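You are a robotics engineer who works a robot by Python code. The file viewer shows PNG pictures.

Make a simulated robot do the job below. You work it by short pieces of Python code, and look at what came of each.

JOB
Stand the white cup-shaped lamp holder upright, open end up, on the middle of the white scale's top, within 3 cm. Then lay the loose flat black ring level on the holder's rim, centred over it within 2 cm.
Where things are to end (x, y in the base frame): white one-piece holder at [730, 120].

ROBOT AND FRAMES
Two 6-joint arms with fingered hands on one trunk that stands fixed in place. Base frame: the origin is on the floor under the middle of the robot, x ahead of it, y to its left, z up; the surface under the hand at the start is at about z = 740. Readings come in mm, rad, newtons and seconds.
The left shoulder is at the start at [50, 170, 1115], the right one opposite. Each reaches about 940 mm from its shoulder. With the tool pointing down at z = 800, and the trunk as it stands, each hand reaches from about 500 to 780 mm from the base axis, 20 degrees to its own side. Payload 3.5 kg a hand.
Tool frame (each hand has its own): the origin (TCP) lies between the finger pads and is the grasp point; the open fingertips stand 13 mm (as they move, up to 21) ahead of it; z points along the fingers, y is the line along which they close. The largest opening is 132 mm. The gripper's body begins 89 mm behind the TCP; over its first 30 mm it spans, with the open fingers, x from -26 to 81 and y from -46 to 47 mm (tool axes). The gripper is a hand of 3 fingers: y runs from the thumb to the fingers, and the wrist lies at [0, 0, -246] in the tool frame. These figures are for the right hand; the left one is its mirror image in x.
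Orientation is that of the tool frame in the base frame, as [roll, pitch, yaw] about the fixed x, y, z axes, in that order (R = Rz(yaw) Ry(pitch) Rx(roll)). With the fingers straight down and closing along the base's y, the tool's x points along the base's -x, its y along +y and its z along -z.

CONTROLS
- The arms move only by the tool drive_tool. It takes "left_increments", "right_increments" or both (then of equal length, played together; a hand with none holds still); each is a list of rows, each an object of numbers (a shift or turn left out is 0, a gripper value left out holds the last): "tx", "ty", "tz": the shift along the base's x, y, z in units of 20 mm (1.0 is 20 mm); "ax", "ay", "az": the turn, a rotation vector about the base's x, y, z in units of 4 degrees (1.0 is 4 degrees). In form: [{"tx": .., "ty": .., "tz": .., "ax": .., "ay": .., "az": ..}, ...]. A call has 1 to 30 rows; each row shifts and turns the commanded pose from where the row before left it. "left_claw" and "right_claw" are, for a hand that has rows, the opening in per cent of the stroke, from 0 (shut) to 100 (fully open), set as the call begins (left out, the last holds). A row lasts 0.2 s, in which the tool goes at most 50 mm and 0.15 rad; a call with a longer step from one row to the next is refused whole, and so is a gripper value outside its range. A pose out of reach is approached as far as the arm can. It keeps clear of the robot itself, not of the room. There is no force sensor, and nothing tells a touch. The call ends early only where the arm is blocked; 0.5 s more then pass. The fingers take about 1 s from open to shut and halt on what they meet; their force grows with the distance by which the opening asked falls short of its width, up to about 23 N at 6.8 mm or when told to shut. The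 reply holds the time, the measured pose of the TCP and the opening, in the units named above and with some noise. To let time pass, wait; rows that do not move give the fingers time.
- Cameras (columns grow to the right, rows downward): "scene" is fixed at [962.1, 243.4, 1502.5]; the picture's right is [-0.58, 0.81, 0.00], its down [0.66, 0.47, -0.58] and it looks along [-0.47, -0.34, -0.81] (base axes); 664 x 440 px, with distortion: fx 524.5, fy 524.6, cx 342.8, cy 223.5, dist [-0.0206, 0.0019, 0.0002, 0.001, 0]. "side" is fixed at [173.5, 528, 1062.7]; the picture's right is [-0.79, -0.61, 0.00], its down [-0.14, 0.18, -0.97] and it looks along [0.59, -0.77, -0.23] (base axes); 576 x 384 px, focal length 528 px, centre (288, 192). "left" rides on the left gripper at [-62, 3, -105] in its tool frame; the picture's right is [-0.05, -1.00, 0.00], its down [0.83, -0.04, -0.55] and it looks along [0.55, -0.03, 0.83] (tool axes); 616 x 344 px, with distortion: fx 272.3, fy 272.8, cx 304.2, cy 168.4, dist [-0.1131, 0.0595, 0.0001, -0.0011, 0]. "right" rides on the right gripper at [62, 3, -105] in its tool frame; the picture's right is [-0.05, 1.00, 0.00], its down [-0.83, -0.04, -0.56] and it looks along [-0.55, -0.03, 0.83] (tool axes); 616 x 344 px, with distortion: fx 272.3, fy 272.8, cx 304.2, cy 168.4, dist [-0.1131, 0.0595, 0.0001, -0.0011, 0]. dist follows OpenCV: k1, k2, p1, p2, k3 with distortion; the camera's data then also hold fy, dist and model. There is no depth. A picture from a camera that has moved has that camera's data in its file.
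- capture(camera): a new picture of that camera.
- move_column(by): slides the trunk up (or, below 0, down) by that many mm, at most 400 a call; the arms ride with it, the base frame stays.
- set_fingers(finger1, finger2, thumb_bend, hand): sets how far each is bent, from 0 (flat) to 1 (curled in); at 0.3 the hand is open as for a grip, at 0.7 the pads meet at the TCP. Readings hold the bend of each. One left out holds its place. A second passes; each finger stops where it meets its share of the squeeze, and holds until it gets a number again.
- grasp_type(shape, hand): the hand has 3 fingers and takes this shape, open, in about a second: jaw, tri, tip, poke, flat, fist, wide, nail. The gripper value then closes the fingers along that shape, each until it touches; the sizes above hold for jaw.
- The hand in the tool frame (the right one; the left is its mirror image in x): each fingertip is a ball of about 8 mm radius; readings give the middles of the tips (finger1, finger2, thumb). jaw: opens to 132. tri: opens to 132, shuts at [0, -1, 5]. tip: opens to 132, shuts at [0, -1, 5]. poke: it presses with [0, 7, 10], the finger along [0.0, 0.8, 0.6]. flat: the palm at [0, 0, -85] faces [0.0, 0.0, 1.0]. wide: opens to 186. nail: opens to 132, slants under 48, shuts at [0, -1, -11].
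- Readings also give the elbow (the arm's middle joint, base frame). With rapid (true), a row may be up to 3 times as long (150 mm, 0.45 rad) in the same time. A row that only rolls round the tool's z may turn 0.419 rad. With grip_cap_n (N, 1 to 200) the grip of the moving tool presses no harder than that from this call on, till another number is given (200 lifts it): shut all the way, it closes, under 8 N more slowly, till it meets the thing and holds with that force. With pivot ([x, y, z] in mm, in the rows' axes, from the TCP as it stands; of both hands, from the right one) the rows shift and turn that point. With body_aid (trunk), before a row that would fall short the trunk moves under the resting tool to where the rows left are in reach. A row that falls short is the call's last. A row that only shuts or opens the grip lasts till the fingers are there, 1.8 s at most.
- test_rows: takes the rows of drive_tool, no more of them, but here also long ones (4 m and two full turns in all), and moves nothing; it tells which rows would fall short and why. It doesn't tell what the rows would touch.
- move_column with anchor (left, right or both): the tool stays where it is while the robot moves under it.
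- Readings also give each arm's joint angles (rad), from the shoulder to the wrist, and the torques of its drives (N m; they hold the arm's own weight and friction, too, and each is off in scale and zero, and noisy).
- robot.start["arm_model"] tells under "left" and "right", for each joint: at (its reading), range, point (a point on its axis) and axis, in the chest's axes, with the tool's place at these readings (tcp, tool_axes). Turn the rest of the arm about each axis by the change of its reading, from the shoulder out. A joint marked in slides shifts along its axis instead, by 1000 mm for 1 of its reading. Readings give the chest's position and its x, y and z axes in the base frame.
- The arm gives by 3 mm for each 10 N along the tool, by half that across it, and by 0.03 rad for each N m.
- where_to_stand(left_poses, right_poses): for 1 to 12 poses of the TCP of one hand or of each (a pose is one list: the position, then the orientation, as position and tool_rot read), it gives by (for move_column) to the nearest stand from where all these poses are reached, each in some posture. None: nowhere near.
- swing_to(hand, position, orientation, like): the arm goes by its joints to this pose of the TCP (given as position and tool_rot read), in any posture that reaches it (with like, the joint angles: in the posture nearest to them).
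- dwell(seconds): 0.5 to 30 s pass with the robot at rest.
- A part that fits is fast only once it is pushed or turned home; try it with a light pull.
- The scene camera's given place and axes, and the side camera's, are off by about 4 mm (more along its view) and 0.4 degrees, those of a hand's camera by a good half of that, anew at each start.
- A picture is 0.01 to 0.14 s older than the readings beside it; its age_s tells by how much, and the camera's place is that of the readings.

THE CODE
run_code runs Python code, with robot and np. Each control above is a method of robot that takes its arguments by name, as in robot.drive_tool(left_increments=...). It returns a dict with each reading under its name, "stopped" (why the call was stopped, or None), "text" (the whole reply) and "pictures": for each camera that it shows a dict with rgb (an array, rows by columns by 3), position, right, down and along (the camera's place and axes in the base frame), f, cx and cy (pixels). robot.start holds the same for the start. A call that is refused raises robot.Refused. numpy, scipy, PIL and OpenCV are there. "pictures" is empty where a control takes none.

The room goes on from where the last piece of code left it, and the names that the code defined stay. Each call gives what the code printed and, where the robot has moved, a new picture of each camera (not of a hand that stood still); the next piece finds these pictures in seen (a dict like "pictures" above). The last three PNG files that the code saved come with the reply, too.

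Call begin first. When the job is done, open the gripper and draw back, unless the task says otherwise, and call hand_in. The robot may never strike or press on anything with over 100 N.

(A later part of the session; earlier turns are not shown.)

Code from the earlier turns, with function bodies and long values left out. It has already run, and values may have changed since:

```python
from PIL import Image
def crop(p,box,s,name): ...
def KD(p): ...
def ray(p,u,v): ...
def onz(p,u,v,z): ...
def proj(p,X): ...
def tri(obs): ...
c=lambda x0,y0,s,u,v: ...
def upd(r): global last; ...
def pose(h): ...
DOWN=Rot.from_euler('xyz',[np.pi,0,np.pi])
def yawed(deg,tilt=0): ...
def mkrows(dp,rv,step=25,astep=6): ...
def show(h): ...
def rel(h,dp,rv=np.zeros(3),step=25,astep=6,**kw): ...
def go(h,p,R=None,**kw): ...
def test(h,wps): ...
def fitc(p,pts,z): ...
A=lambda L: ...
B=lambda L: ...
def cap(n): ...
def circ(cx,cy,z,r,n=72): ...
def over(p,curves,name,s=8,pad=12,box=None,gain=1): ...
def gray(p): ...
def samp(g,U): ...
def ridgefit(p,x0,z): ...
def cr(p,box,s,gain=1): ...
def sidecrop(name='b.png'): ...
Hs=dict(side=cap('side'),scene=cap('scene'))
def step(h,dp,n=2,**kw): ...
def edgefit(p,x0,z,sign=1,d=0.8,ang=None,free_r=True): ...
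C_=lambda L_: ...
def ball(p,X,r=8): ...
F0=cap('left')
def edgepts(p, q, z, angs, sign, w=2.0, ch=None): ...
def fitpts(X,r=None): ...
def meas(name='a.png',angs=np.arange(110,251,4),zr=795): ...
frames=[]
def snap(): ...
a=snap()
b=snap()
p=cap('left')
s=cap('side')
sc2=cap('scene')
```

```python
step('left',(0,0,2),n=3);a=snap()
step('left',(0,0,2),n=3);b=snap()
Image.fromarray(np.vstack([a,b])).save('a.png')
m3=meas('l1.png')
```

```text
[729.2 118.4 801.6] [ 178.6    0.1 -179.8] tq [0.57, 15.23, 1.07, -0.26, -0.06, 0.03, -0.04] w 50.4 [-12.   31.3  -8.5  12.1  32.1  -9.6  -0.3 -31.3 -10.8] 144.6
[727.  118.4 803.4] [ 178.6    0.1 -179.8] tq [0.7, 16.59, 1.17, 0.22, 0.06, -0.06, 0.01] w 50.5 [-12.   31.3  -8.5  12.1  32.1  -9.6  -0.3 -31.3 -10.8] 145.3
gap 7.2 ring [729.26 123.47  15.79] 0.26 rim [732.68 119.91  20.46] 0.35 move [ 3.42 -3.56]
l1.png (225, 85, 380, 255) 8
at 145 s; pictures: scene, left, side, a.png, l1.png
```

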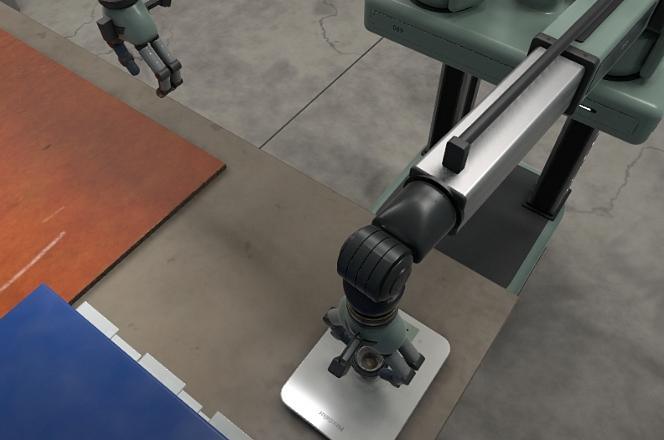

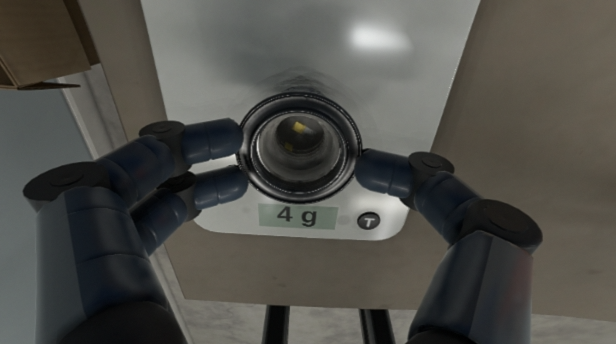

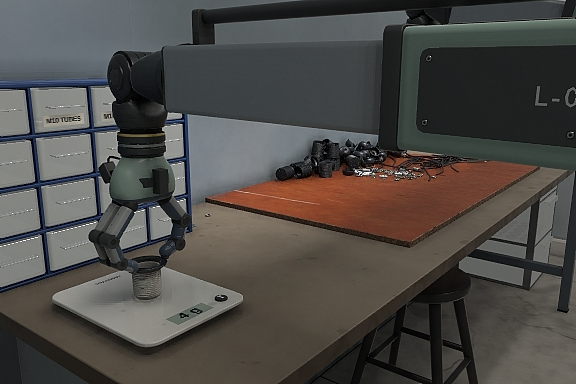

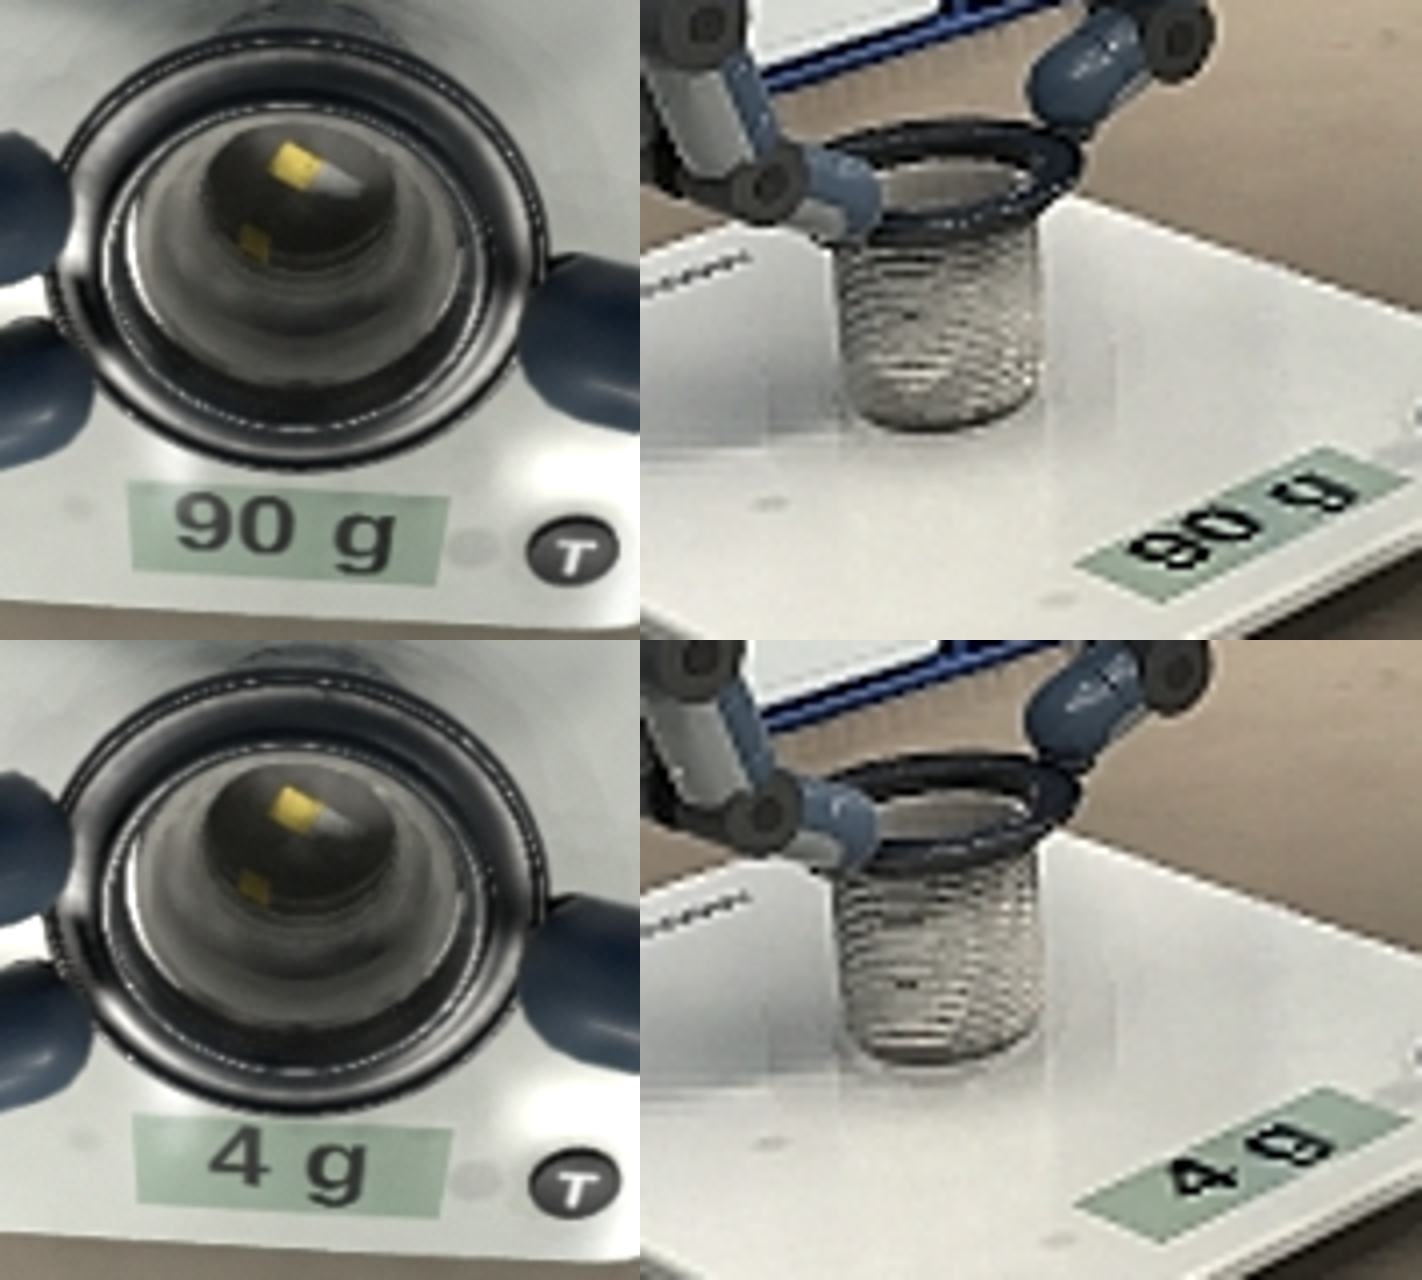

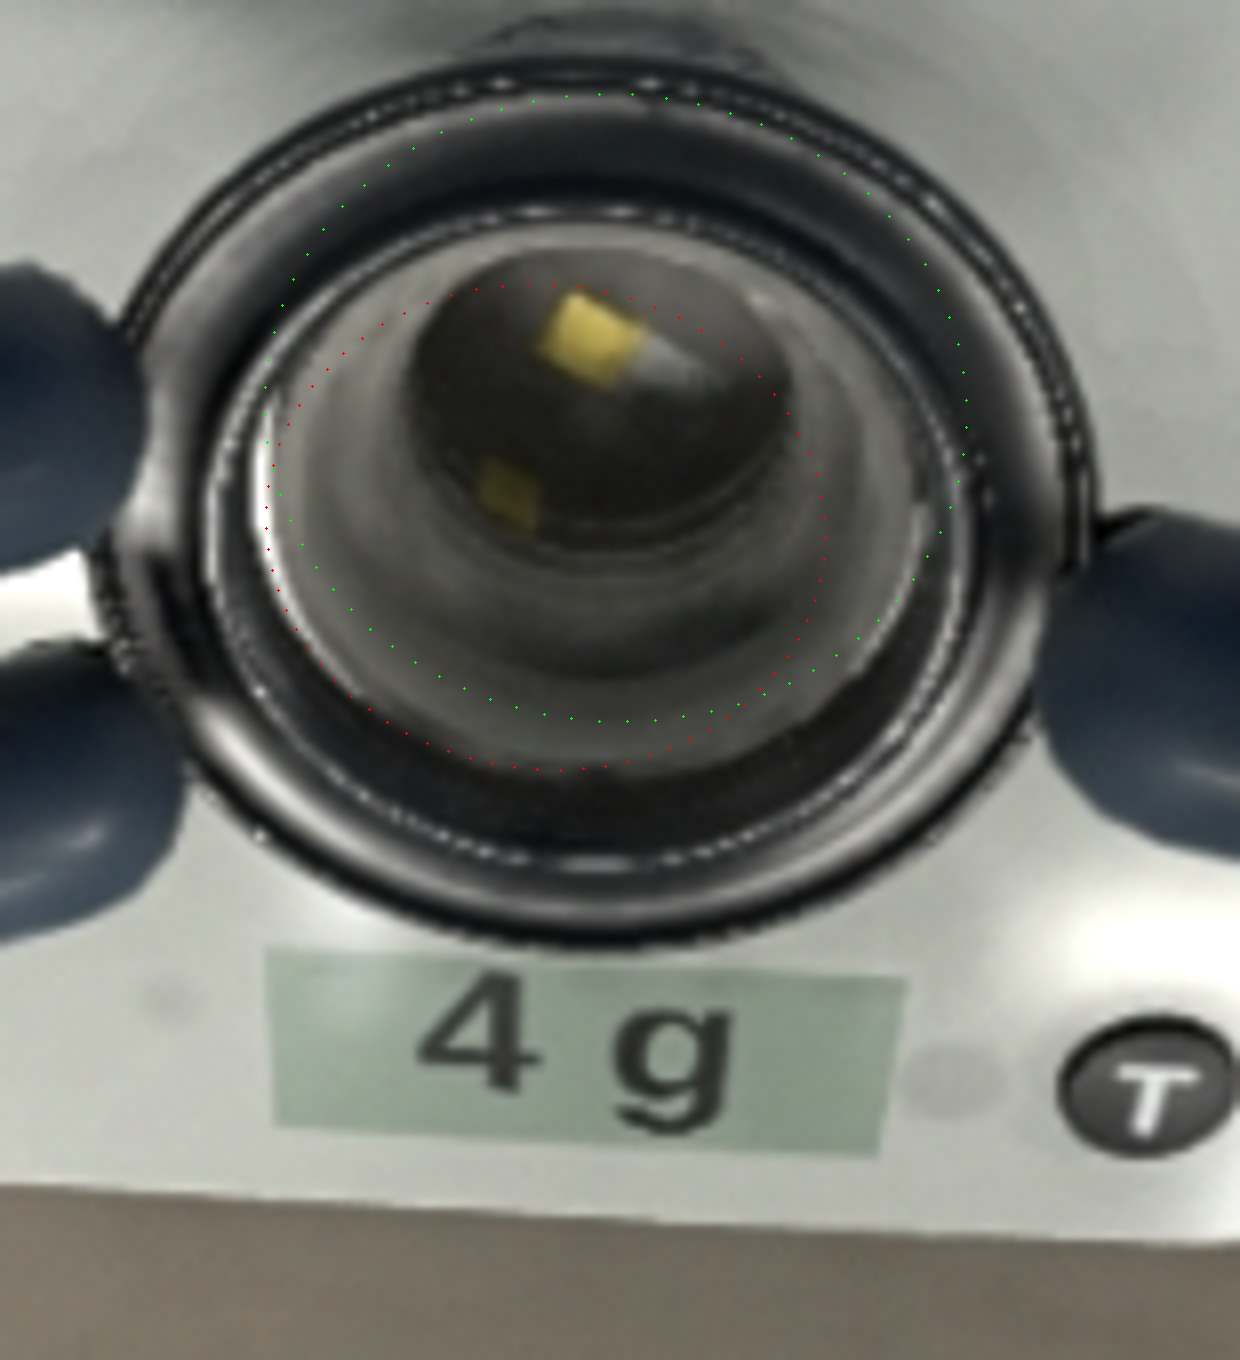

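```python
step('left',(0,0,-1.5),n=3);a=snap()
step('left',(0,0,-1.0),n=3);b=snap()
Image.fromarray(np.vstack([a,b])).save('a.png')
```

```text
[729.  118.7 802.6] [ 178.6    0.1 -179.8] tq [0.96, 15.59, 0.94, -0.45, 0.03, 0.01, 0.0] w 50.5 [-12.   31.3  -8.5  12.1  32.1  -9.6  -0.3 -31.3 -10.8] 146.0
[729.3 117.8 802.5] [ 178.6    0.1 -179.8] tq [0.66, 15.77, 1.11, 0.0, 0.05, 0.0, 0.0] w 50.3 [-12.   31.3  -8.5  12.1  32.1  -9.6  -0.3 -31.3 -10.8] 146.7
at 147 s; pictures: scene, side, a.png
```

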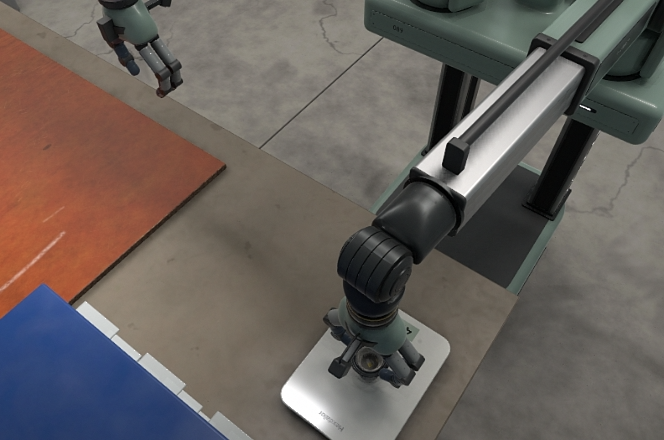

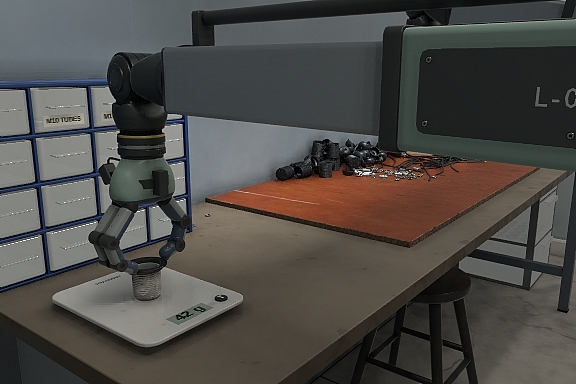

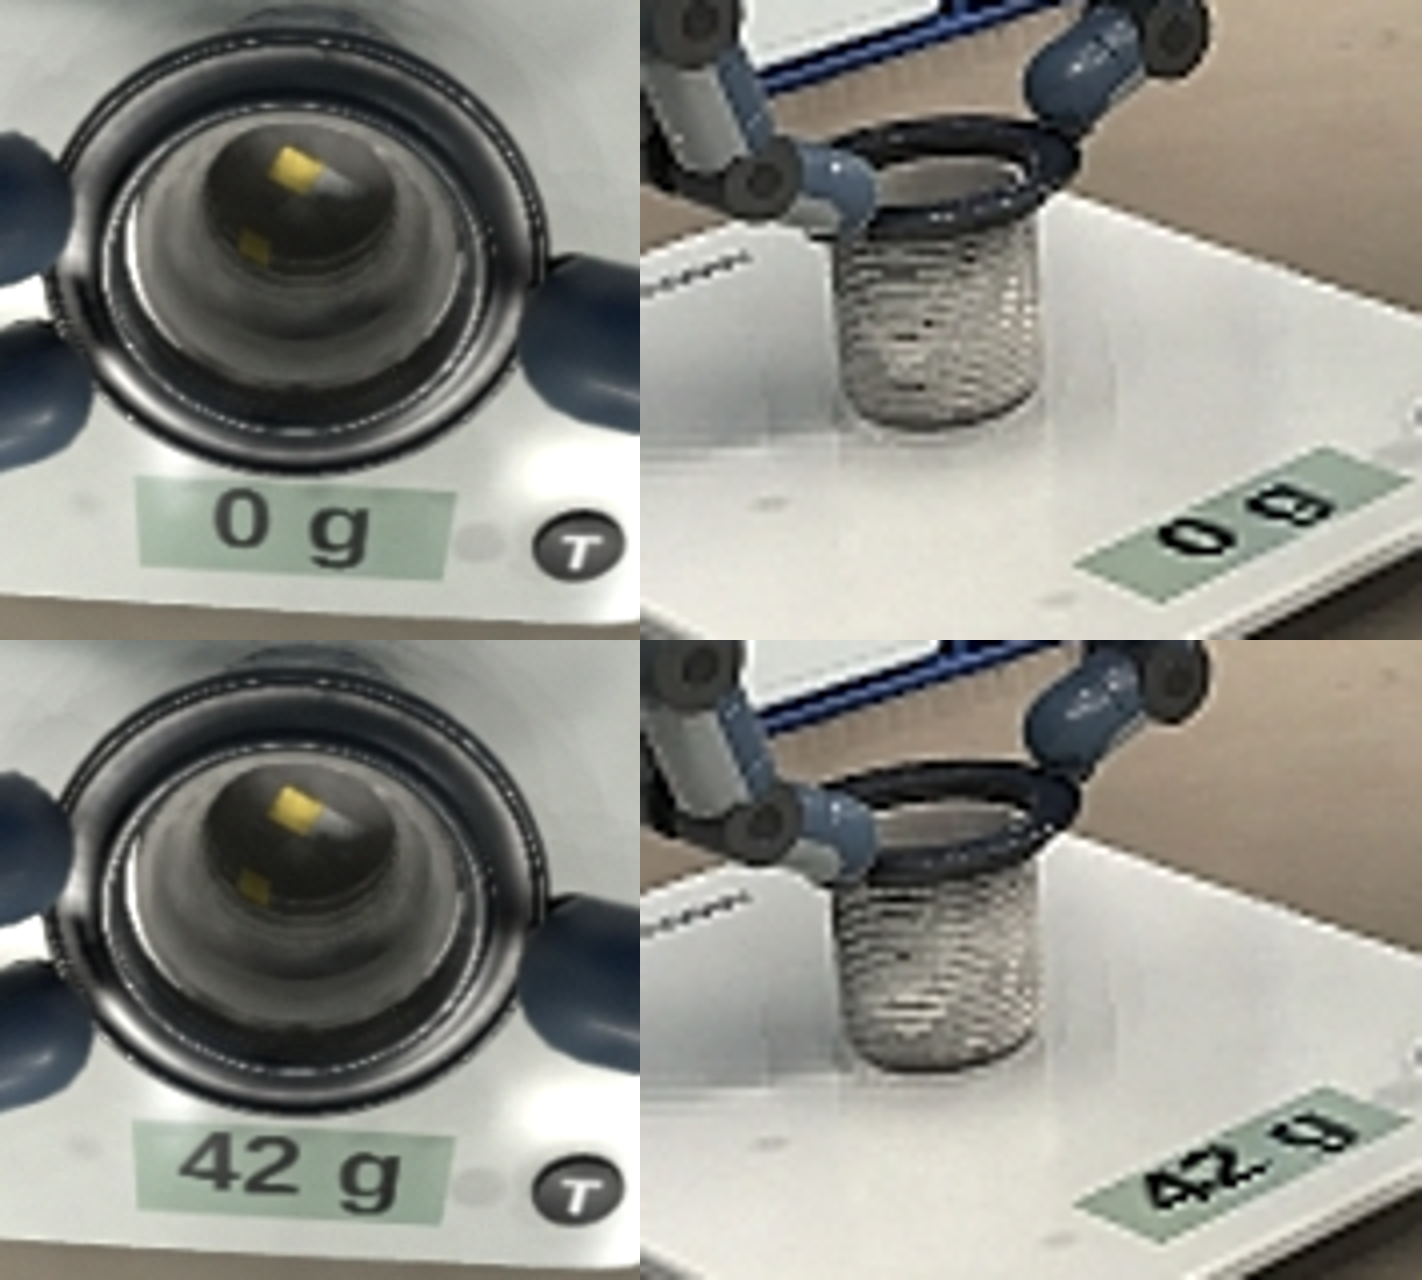

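```python
step('left',(0,0,1.0),n=4,left_claw=41);a=snap()
step('left',(0,0,1.0),n=4,left_claw=44);b=snap()
Image.fromarray(np.vstack([a,b])).save('a.png')
```

```text
[730.1 118.9 804.2] [ 178.6    0.1 -179.8] tq [0.26, 15.02, 0.99, -0.01, 0.11, 0.03, -0.05] w 52.5 [-12.2  34.4  -5.3  12.4  33.8  -7.1   0.3 -32.7  -8.6] 147.6
[729.7 119.4 804.2] [ 178.6    0.1 -179.8] tq [0.66, 15.93, 1.02, -0.11, 0.03, 0.0, -0.03] w 57.4 [-11.4  35.8  -3.9  12.2  35.2  -4.1   0.5 -35.7  -6.2] 148.7
at 149 s; pictures: scene, left, side, a.png
```

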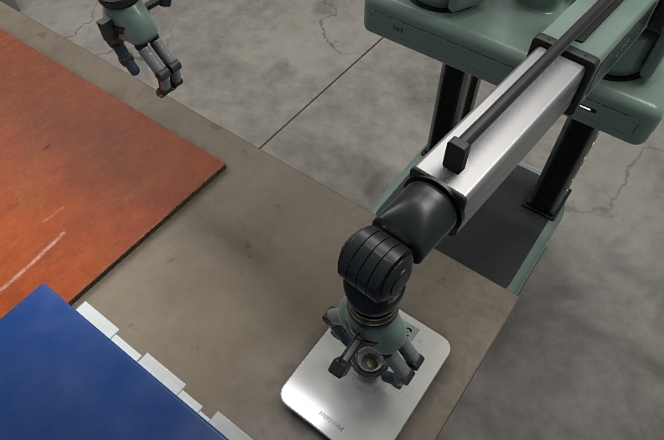

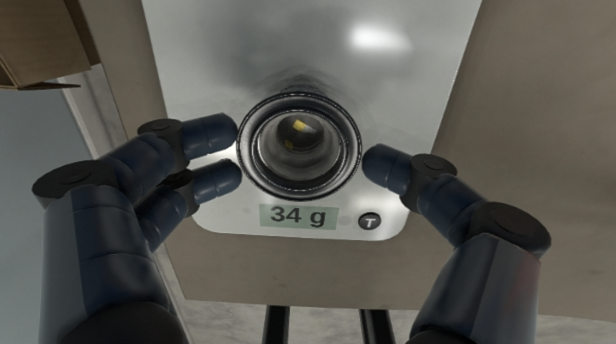

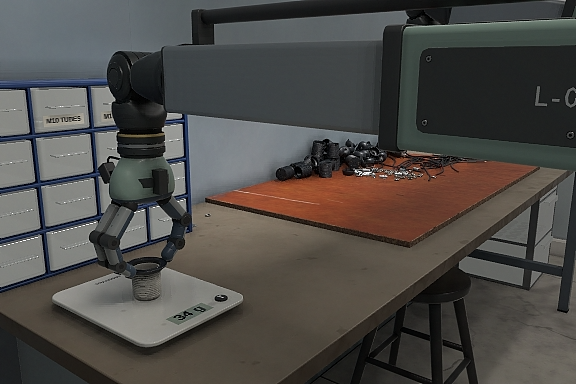

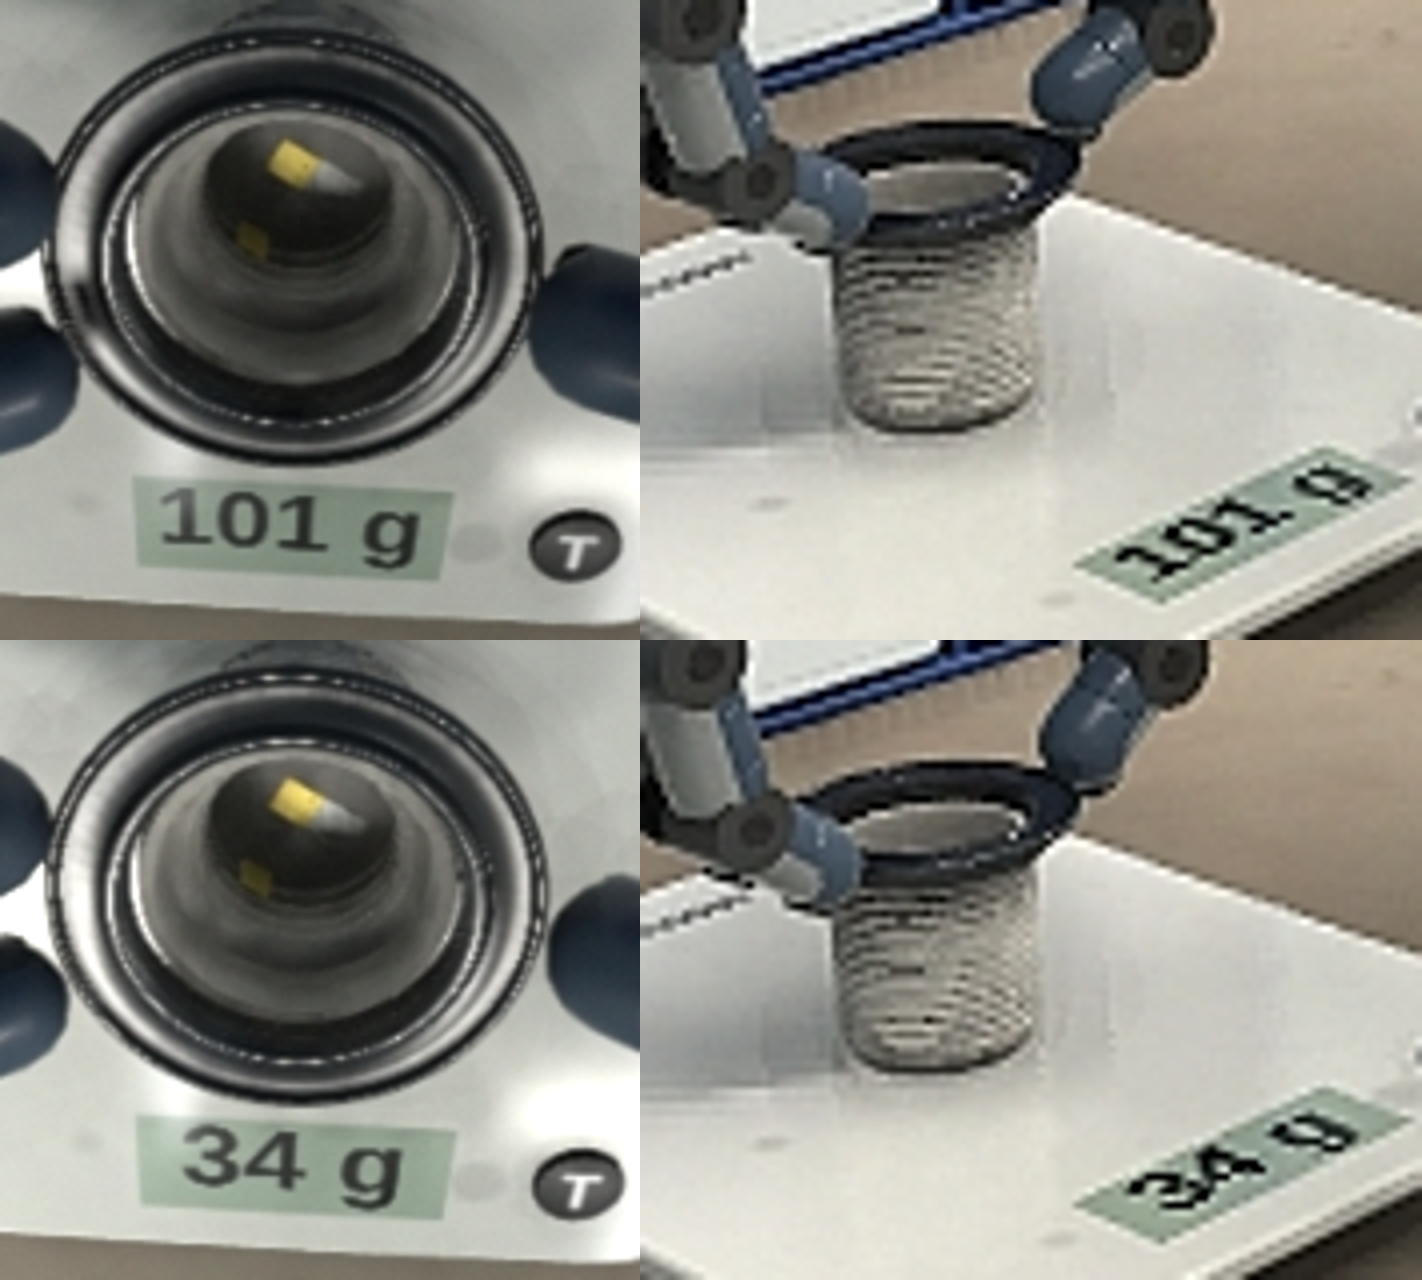

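```python
step('left',(0,0,0),n=4,left_claw=65)
rel('left',(0,0,35),step=8)
E0=cap('left');S0=cap('side')
upd(robot.dwell(seconds=20))
E1=cap('left');S1=cap('side');C1=cap('scene')
Image.fromarray(np.hstack([cr(p,(235,55,370,215),5,1.4) for p in (E0,E1)])).save('a.png')
Image.fromarray(np.hstack([cr(x,(115,245,180,310),8,1.6) for x in (Hs['side'],S0,S1)])).save('b.png')
Image.fromarray(np.hstack([cr(x,(340,330,400,390),10,1.6) for x in (Hs['scene'],C1)])).save('c.png')
```

```text
[729.7 119.4 804.2] [ 178.6    0.1 -179.8] tq [0.52, 15.97, 1.08, -0.53, 0.04, -0.02, -0.03] w 84.3 [-12.2  51.2   5.3  12.6  51.1   4.9   0.  -51.4   3.7] 150.3
left [727.8 120.2 838.2] [ 178.6    0.1 -179.8] w 84.3 bend [0.44, 0.44, 0.44] t 151.8
at 172 s; pictures: scene, left, side, a.png, b.png, c.png
```

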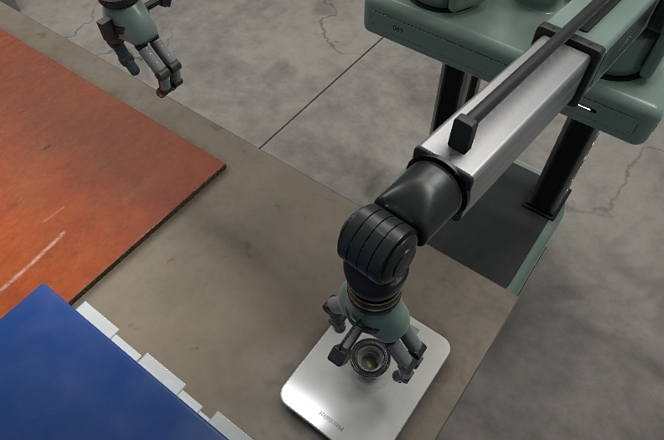

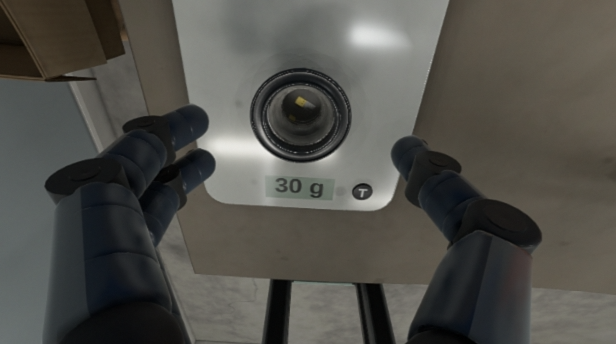

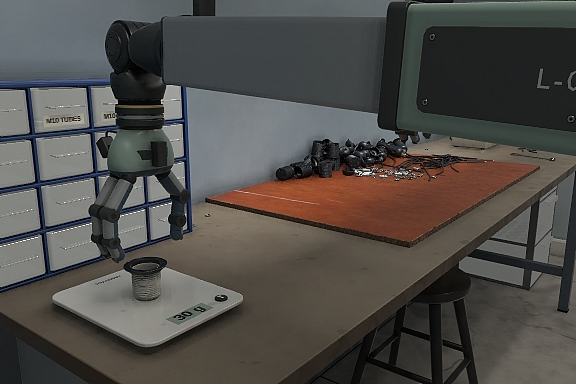

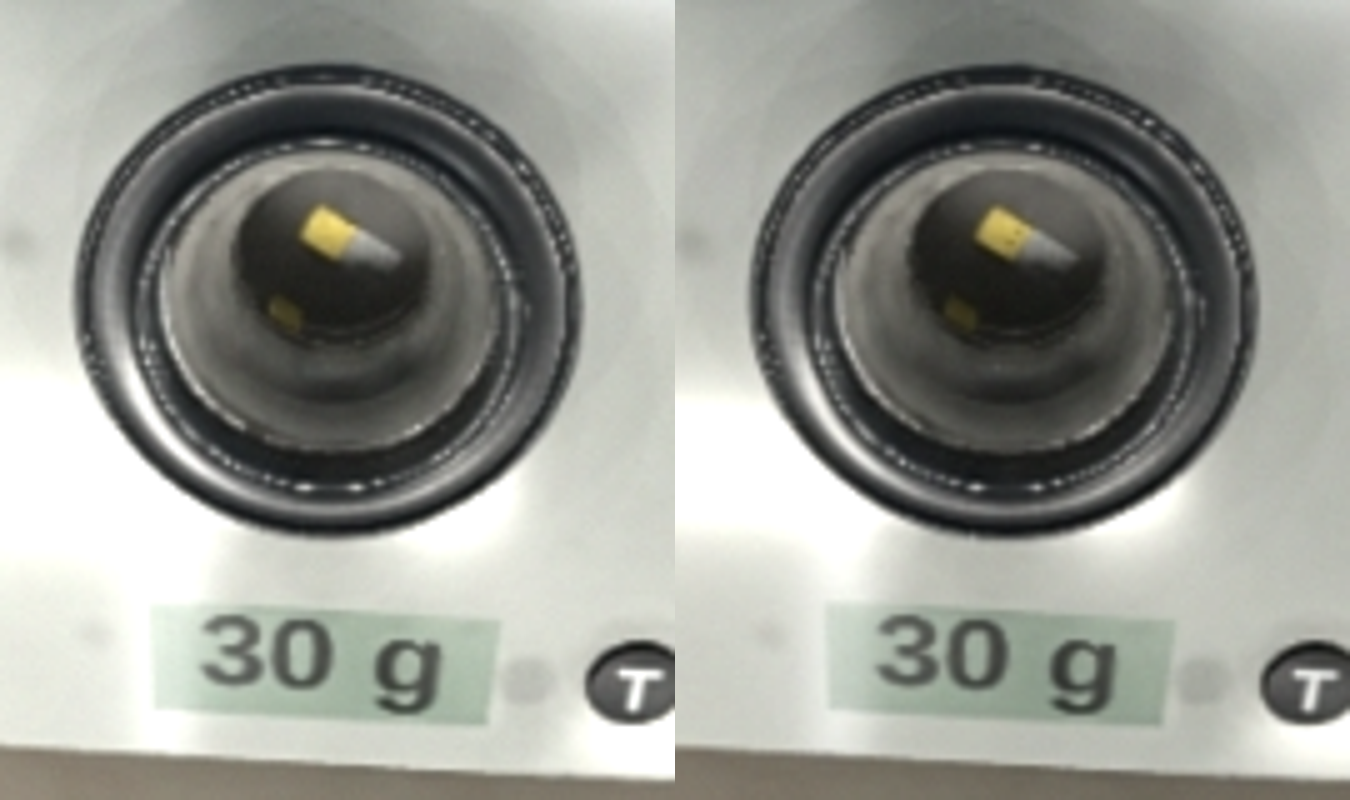

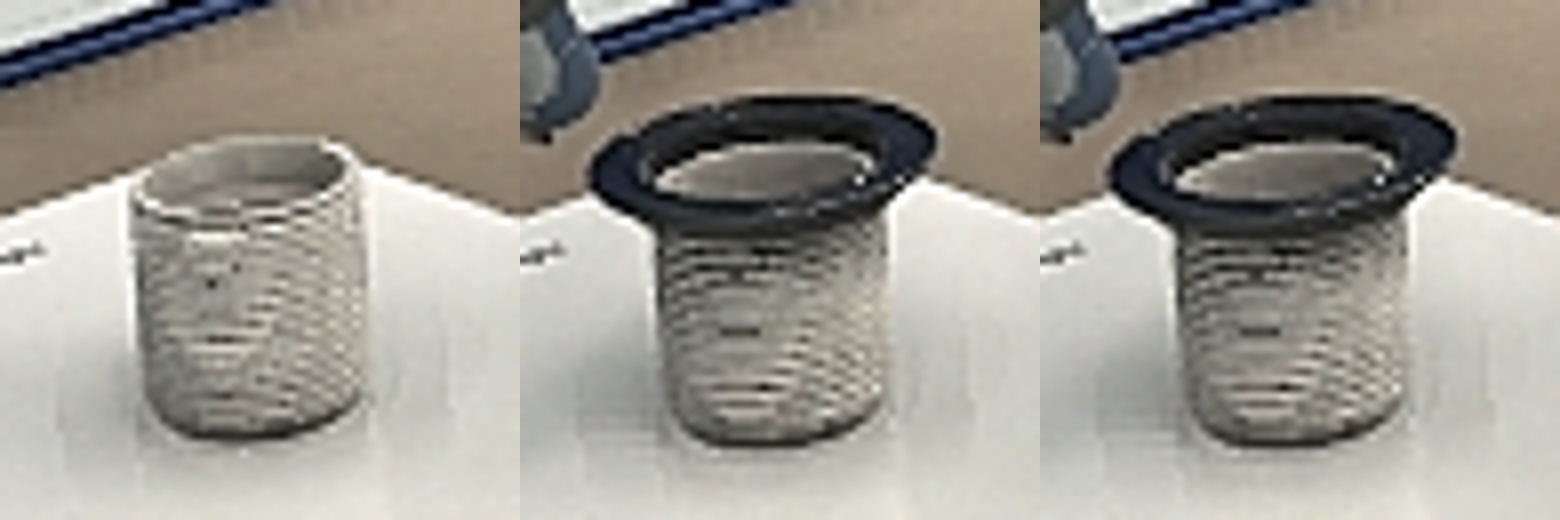

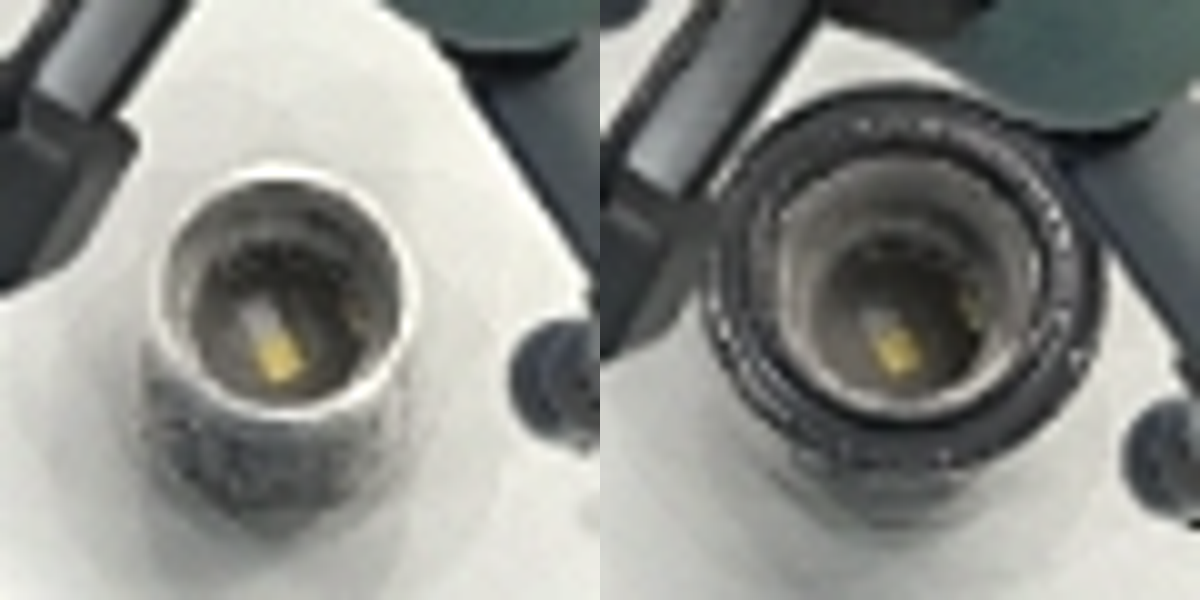

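```python
rel('left',(0,0,70),step=15)
go('left',(580,230,960),DOWN)
r=upd(robot.drive_tool(left_increments=[{}]*3,right_increments=[{}]*3,left_claw=100,right_claw=100));show('left');show('right')
upd(robot.dwell(seconds=10))
S2=cap('side');C2=cap('scene')
q=np.array([728.5,120.3,28.3])
for it in range(3):
    X=edgepts(E1,q,800,np.arange(0,360,6),1,w=2.5 if it==0 else 1.0);q,e=fitpts(X)
print('ring (level circle fit)',q,e)
sh=dict(S2);sh['cy']=S2['cy']-3.0;sh['cx']=S2['cx']-0.3
over(sh,[circ(q[0],q[1],800.5,28.4),circ(q[0],q[1],757,19.2)],'a.png',s=12,gain=1.5)
Image.fromarray(cr(C2,(270,280,460,440),5,1.2)).save('b.png')
```

```text
left [728.3 120.  908.7] [ 178.6    0.1 -179.8] w 84.3 bend [0.44, 0.44, 0.44] t 173.2
left [579.4 230.  959.4] [-179.9    0.2 -180. ] w 84.3 bend [0.44, 0.44, 0.44] t 175.4
left [579.4 230.1 959.4] [-179.9    0.1 -180. ] w 131.9 bend [0.3, 0.3, 0.3] t 176.7
right [ 591.6 -421.6  931.7] [-179.9   -0.2  180. ] w 131.8 bend [0.3, 0.3, 0.3] t 176.7
ring (level circle fit) [728.5  122.59  28.5 ] 0.09
a.png (110, 245, 179, 314) 12
at 187 s; pictures: scene, right, left, side, a.png, b.png
```

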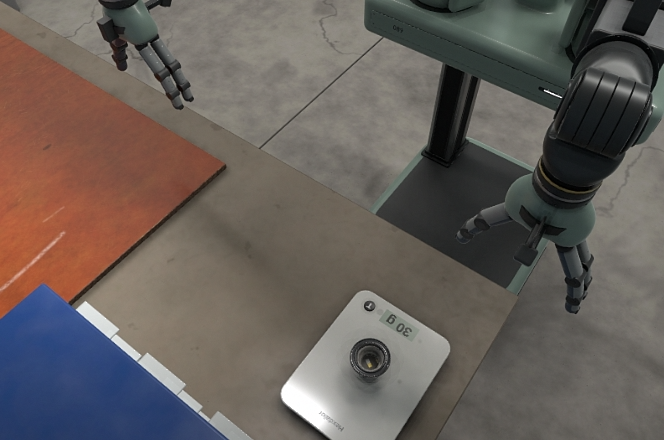

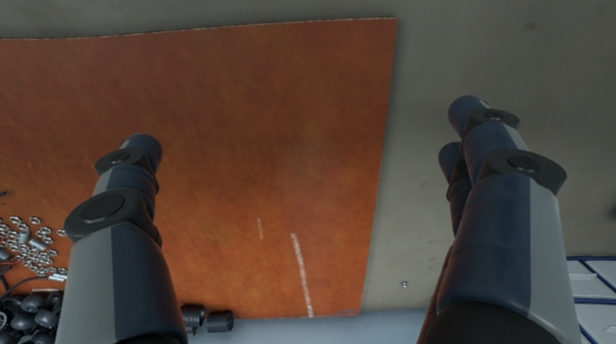

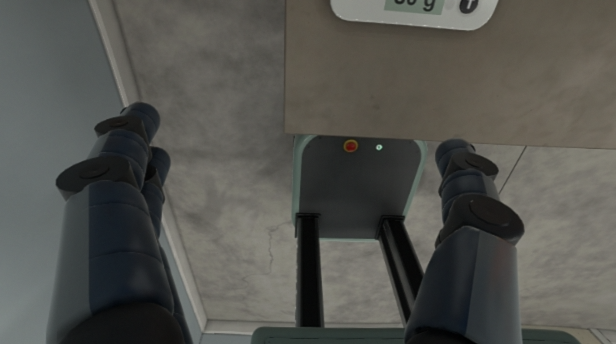

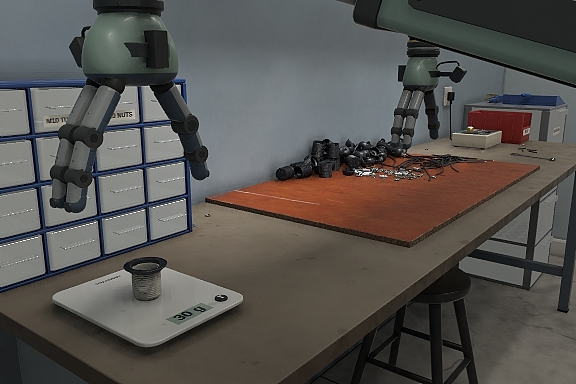

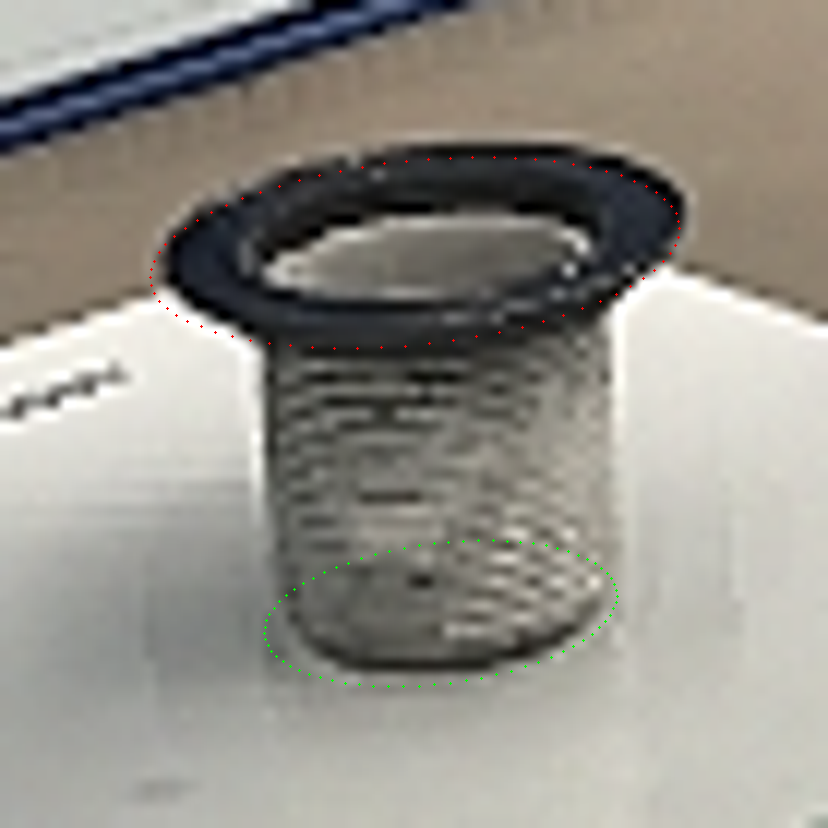

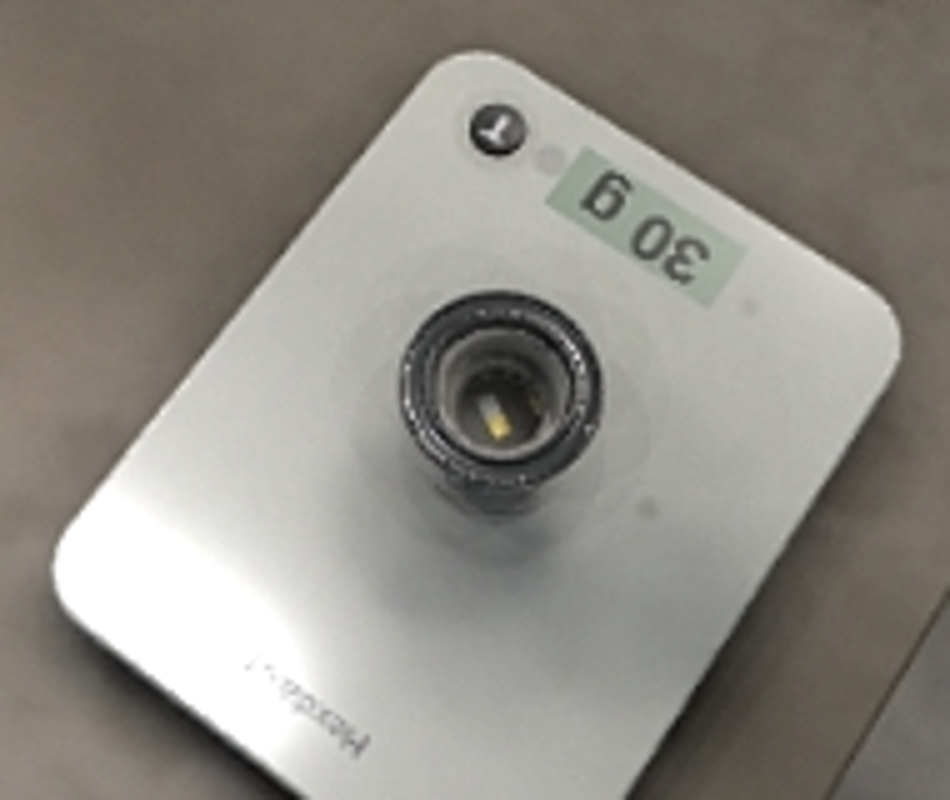

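Request:
hand_in()

```text
Handed in.
```

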